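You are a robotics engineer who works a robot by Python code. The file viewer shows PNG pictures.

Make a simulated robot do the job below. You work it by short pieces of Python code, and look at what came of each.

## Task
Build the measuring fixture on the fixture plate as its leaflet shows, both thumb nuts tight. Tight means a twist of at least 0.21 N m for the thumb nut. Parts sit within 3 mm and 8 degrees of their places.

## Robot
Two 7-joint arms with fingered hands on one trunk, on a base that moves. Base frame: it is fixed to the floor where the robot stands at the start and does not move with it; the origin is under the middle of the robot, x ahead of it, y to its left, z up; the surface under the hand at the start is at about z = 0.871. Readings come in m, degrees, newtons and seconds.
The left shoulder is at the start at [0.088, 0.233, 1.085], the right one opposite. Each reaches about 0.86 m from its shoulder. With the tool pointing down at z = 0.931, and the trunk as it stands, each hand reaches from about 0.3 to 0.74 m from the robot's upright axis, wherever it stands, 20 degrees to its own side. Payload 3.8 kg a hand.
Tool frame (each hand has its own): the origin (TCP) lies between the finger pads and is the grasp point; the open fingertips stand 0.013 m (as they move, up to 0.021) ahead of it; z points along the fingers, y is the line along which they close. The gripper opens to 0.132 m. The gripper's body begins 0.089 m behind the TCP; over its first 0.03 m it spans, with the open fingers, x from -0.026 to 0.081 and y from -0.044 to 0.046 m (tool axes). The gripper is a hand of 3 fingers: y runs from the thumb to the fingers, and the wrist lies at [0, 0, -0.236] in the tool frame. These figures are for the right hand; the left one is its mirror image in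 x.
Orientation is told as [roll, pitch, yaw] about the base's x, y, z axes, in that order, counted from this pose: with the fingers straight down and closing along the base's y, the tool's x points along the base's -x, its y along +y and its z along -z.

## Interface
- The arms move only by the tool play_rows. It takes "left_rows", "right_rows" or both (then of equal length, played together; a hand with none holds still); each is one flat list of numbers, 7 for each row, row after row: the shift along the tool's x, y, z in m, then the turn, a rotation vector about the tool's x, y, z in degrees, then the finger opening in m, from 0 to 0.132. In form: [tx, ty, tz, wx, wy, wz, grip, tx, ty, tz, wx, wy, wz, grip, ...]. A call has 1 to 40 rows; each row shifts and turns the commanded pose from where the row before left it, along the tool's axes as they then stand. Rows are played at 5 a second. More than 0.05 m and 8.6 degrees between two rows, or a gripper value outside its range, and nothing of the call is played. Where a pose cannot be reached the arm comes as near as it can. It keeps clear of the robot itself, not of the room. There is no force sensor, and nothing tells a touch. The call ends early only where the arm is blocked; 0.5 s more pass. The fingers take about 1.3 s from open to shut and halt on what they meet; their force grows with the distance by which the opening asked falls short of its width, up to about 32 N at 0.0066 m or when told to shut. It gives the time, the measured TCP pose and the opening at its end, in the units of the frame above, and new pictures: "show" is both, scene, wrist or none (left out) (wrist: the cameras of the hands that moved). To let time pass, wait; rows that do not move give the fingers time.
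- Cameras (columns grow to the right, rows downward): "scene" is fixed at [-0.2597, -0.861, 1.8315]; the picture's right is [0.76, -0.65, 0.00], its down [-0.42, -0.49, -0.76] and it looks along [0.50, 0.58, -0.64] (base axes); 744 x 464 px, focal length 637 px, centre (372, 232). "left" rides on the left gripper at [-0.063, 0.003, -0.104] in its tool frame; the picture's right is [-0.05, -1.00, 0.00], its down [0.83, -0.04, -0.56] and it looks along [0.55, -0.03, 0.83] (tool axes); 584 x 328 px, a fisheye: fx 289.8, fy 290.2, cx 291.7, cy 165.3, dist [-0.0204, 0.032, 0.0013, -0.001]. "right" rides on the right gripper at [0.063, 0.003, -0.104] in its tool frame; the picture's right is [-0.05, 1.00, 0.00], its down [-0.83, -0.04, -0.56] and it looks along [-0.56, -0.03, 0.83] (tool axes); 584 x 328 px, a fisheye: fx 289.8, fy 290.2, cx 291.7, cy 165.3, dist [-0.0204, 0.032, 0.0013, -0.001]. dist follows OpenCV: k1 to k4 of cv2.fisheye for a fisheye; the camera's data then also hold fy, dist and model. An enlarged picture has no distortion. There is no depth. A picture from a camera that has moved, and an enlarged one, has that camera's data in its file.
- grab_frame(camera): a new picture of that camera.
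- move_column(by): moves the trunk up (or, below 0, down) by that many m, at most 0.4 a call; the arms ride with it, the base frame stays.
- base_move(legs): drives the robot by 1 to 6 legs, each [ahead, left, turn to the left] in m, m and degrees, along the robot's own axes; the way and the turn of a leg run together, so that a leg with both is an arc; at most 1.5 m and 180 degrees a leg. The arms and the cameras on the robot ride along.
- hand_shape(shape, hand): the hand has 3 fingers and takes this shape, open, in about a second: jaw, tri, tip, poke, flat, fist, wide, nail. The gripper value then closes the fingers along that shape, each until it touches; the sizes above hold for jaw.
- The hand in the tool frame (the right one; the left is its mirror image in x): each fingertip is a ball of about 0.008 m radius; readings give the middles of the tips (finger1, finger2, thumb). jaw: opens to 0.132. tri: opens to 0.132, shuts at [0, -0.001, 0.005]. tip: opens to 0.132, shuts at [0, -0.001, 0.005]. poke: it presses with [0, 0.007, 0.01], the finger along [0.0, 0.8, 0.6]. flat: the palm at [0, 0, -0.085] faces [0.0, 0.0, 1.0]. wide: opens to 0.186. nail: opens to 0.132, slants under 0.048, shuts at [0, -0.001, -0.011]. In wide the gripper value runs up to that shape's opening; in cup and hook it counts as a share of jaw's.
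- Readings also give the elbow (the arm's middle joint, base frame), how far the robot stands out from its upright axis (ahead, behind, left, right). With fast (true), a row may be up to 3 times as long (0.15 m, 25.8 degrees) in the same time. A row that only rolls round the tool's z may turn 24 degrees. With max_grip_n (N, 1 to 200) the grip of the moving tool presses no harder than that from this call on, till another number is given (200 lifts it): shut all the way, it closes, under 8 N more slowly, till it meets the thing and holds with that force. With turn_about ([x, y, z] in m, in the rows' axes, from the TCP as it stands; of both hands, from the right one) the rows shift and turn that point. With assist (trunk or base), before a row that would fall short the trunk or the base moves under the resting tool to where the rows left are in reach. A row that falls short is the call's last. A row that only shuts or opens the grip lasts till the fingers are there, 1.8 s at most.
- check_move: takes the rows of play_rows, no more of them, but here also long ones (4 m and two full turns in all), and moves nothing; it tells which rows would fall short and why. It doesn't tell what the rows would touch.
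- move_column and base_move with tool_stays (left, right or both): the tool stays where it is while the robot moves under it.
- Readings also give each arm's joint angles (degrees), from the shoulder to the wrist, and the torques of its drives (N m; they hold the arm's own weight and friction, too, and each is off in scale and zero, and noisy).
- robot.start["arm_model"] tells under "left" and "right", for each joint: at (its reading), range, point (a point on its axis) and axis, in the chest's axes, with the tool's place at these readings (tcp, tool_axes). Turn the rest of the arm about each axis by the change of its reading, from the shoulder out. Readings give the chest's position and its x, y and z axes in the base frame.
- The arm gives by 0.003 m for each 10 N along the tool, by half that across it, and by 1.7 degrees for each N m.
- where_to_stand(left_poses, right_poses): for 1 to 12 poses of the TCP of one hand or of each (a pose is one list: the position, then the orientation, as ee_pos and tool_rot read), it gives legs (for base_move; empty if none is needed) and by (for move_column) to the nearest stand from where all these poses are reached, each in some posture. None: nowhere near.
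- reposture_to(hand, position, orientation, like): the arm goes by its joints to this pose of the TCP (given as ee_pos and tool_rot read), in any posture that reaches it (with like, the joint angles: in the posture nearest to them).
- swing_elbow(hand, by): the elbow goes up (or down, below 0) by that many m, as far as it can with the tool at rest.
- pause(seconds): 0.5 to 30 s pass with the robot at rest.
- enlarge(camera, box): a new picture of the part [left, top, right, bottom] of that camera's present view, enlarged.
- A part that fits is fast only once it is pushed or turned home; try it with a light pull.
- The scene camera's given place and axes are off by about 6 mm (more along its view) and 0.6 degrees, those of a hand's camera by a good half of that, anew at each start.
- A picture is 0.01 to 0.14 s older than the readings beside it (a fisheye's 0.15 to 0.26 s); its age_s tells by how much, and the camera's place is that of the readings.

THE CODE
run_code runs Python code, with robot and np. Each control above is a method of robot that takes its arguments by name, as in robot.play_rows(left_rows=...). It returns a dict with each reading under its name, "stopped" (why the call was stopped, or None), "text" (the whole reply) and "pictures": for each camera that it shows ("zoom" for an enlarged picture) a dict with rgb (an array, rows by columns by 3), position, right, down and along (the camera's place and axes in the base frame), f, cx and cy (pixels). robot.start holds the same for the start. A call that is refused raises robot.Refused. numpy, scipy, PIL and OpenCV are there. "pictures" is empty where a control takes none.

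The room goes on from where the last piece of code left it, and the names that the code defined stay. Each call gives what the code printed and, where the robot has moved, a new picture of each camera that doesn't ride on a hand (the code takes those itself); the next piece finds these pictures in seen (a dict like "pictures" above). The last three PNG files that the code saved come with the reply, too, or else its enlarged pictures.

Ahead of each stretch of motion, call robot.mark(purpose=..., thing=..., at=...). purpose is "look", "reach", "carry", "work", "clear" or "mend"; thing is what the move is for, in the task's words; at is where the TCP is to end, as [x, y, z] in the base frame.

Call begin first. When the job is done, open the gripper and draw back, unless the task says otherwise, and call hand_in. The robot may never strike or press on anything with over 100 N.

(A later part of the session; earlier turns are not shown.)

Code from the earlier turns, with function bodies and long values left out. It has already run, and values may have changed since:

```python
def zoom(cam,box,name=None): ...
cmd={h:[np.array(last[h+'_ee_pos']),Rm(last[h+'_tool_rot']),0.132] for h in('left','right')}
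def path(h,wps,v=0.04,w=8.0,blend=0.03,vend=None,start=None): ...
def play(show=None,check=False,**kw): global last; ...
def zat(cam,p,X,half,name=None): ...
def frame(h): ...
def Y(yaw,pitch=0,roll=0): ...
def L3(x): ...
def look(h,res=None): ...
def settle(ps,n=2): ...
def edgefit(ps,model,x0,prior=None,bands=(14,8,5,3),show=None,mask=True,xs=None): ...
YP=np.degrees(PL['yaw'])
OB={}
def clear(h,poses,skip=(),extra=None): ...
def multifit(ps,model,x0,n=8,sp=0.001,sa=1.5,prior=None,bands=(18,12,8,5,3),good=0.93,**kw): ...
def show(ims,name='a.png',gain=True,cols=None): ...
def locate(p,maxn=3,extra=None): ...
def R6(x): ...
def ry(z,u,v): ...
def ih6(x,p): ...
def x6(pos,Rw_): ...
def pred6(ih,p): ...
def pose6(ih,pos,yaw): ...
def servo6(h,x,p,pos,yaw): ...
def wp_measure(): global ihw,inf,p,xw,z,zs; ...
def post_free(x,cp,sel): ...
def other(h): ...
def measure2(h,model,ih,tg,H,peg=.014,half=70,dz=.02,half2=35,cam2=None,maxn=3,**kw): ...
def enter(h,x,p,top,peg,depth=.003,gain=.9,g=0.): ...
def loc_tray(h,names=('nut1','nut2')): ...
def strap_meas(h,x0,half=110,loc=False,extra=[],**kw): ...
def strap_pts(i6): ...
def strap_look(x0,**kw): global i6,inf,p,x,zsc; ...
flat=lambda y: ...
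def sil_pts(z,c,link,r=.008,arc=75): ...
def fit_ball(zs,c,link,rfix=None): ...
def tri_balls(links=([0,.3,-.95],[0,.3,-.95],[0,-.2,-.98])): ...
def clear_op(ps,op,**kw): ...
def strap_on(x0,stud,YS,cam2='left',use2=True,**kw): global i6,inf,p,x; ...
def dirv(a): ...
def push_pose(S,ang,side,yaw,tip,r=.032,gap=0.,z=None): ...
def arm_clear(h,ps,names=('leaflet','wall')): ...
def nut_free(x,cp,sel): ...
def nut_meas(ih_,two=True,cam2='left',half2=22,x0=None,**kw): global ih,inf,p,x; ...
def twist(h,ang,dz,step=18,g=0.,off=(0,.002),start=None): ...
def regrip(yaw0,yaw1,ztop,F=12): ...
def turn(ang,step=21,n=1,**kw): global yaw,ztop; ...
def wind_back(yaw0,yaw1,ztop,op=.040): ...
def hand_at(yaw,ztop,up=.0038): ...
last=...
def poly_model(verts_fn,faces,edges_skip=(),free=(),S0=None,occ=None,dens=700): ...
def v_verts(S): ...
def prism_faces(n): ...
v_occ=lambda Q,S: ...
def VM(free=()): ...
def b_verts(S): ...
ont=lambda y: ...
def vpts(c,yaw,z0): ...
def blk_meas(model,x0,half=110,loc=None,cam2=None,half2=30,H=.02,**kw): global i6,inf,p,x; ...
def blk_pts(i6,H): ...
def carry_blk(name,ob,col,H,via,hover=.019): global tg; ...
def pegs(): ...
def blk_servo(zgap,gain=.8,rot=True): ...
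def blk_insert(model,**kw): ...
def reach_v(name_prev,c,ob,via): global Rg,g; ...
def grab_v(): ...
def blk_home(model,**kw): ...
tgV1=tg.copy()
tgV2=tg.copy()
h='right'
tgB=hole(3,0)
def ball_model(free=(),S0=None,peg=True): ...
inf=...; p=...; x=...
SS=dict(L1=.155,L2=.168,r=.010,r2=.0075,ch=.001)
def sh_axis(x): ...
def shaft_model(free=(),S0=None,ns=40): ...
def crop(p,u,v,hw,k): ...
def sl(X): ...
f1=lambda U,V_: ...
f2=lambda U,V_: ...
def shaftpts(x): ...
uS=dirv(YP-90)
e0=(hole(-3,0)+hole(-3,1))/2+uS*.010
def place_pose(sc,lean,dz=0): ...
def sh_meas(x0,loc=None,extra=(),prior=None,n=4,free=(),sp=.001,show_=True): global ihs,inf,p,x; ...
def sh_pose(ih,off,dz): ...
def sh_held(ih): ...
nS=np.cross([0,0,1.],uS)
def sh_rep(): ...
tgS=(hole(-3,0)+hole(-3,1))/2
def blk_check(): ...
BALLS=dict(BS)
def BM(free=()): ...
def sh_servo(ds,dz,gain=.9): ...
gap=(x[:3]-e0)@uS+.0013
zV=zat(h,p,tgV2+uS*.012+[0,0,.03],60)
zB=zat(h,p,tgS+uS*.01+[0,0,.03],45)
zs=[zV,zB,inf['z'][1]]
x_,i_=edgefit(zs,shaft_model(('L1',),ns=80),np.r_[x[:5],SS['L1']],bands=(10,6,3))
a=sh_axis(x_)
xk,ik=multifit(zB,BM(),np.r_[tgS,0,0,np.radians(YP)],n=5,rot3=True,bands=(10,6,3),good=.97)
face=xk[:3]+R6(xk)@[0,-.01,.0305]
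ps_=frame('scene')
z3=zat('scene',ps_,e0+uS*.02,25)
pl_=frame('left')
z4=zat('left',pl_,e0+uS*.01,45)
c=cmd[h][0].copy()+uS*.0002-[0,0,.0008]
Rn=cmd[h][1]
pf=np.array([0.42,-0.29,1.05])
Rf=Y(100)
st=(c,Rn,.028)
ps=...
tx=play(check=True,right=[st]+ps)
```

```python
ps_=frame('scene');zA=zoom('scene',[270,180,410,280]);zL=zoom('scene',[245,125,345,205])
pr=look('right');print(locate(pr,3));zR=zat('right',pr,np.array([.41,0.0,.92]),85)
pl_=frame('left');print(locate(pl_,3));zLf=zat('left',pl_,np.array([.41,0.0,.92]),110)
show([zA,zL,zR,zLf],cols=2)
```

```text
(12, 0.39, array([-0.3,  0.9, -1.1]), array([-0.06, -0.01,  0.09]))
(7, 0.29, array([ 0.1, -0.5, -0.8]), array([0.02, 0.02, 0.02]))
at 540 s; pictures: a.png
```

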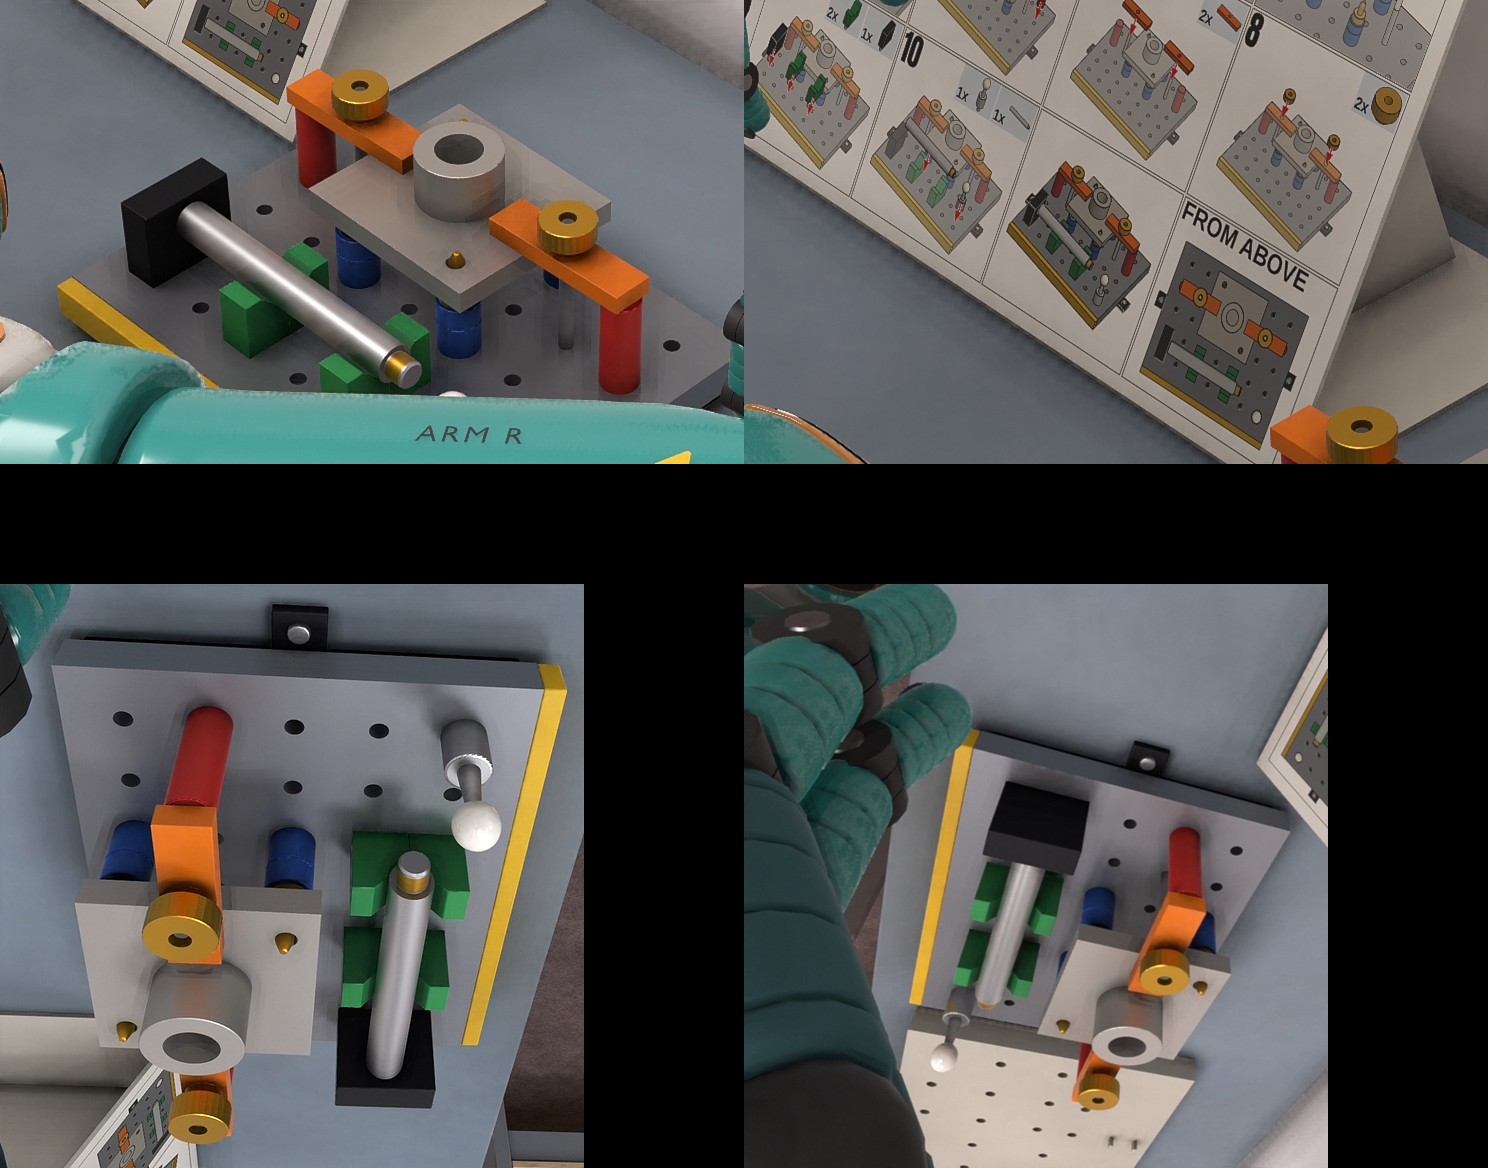

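```python
zs=[zat('scene',ps_,e0+uS*.08,35),zat('right',pr,e0+uS*.13,35),zat('right',pr,e0+uS*.02,30),zat('left',pl_,e0+uS*.07,50)]
x_,i_=edgefit(zs,shaft_model(ns=40),np.r_[e0+[0,0,.0008],np.radians(YP-90),0],bands=(10,6,3))
f=lambda X,c:np.round([(X-c)@uS*1e3,(X-c)@nS*1e3,(X[2]-c[2])*1e3],2)
print('shaft end',f(x_[:3],e0),'yaw err',np.degrees(x_[3])-(YP-90),'pitch',np.degrees(x_[4]),i_['inl'])
for nm,M,c_,H in(('stop',BM(),tgS,.02),('V1',VM(),tgV1,.016),('V2',VM(),tgV2,.016)):
    zz=[zat('scene',ps_,c_+[0,0,H],22),zat('right',pr,c_+[0,0,H],35),zat('left',pl_,c_+[0,0,H],35)]
    xk,ik=multifit(zz,M,np.r_[c_,0,0,np.radians(YP)],n=3,rot3=True,bands=(8,5,3),sp=.0004,sa=.5);print(nm,f(xk[:3],c_),np.round(np.degrees(xk[3:])-[0,0,YP],2),ik['inl'])
zz=[zat('right',pr,tgB+[0,0,.03],35),zat('left',pl_,tgB+[0,0,.03],25)]
xk,ik=multifit(zz,ball_model(S0=BALLS,peg=False),np.r_[tgB+[0,0,.05],0,0],n=3,bands=(8,5,3),sp=.0004,sa=.5);print('ball',f(xk[:3],tgB+[0,0,.05]),np.degrees(xk[3:5]),ik['inl'])
zT=zoom('scene',[296,160,332,202]);show([i_['ims'][0],zT,i_['ims'][1],i_['ims'][2]],cols=2)
```

```text
shaft end [-0.02  0.5   0.62] yaw err -0.29933407823202174 pitch 0.025310313088955306 0.88
stop [-0.07 -0.39  0.59] [-1.07  0.13 -0.56] 0.72
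V1 [-0.17  0.26  0.14] [ 0.09 -0.08 -0.37] 0.77
V2 [-0.16 -0.2   0.13] [ 0.13 -0.09 -0.04] 0.76
ball [-0.47 -0.27  0.13] [-0.6316 -0.044 ] 0.83
at 540 s; pictures: a.png
```

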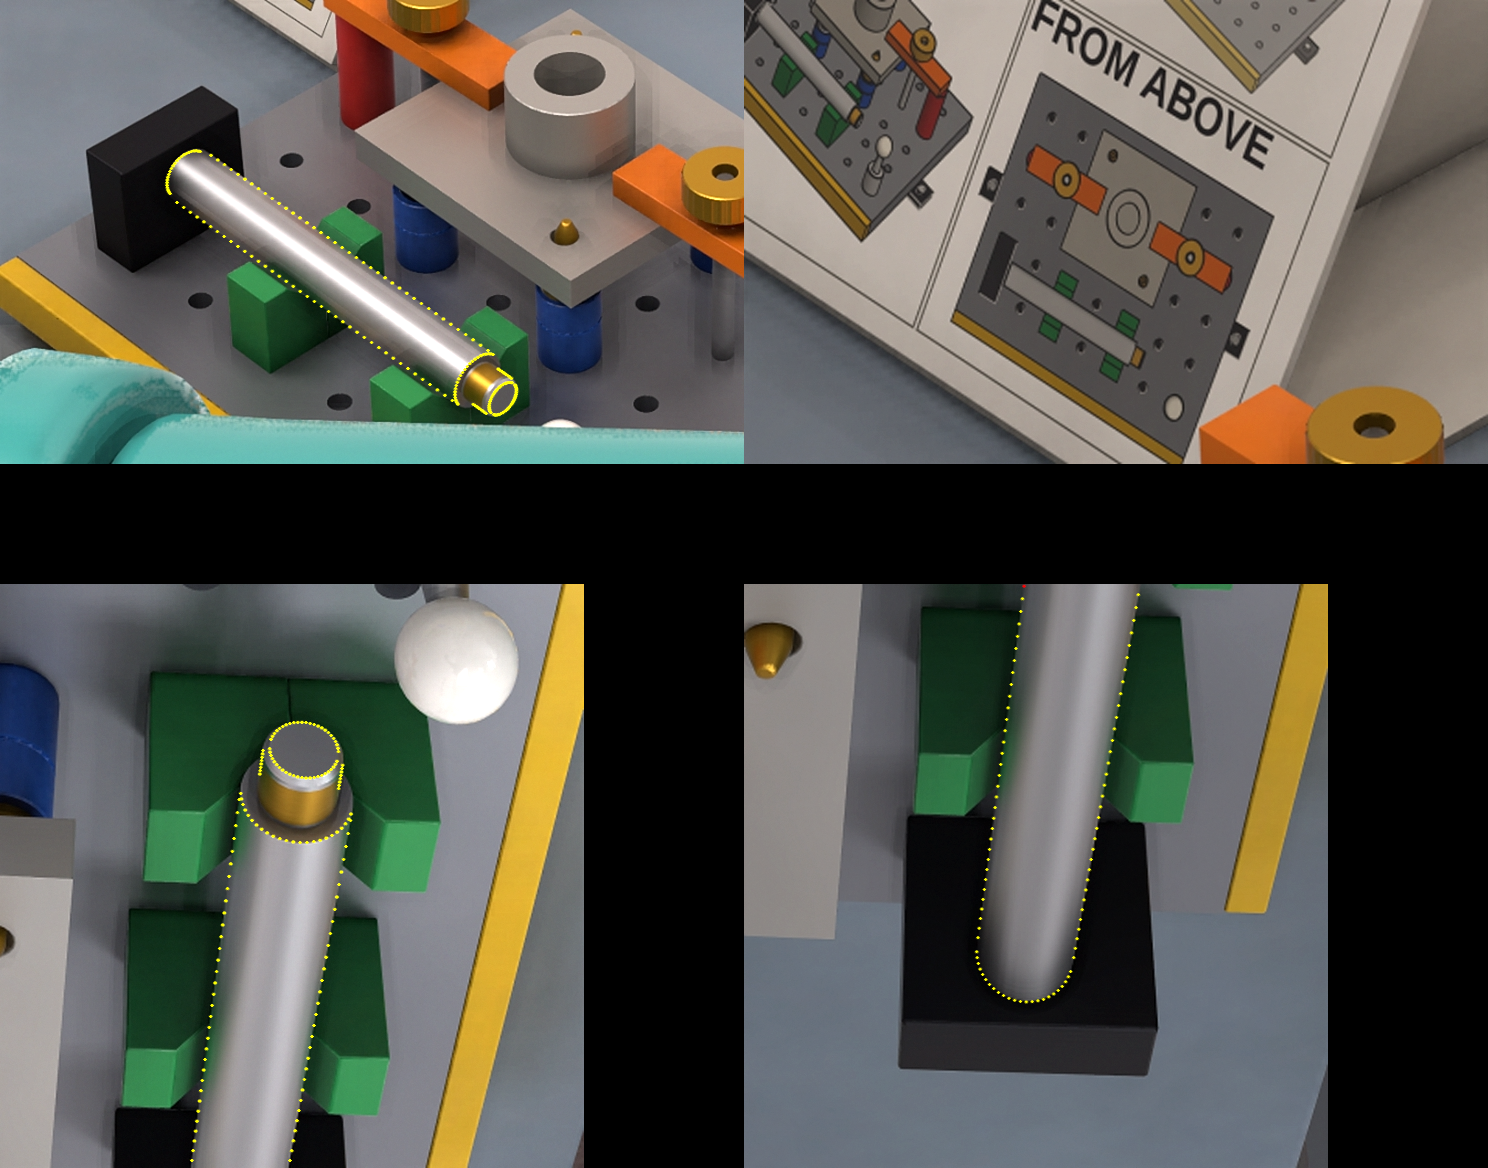

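Request:
hand_in()

```text
Handed in.
```

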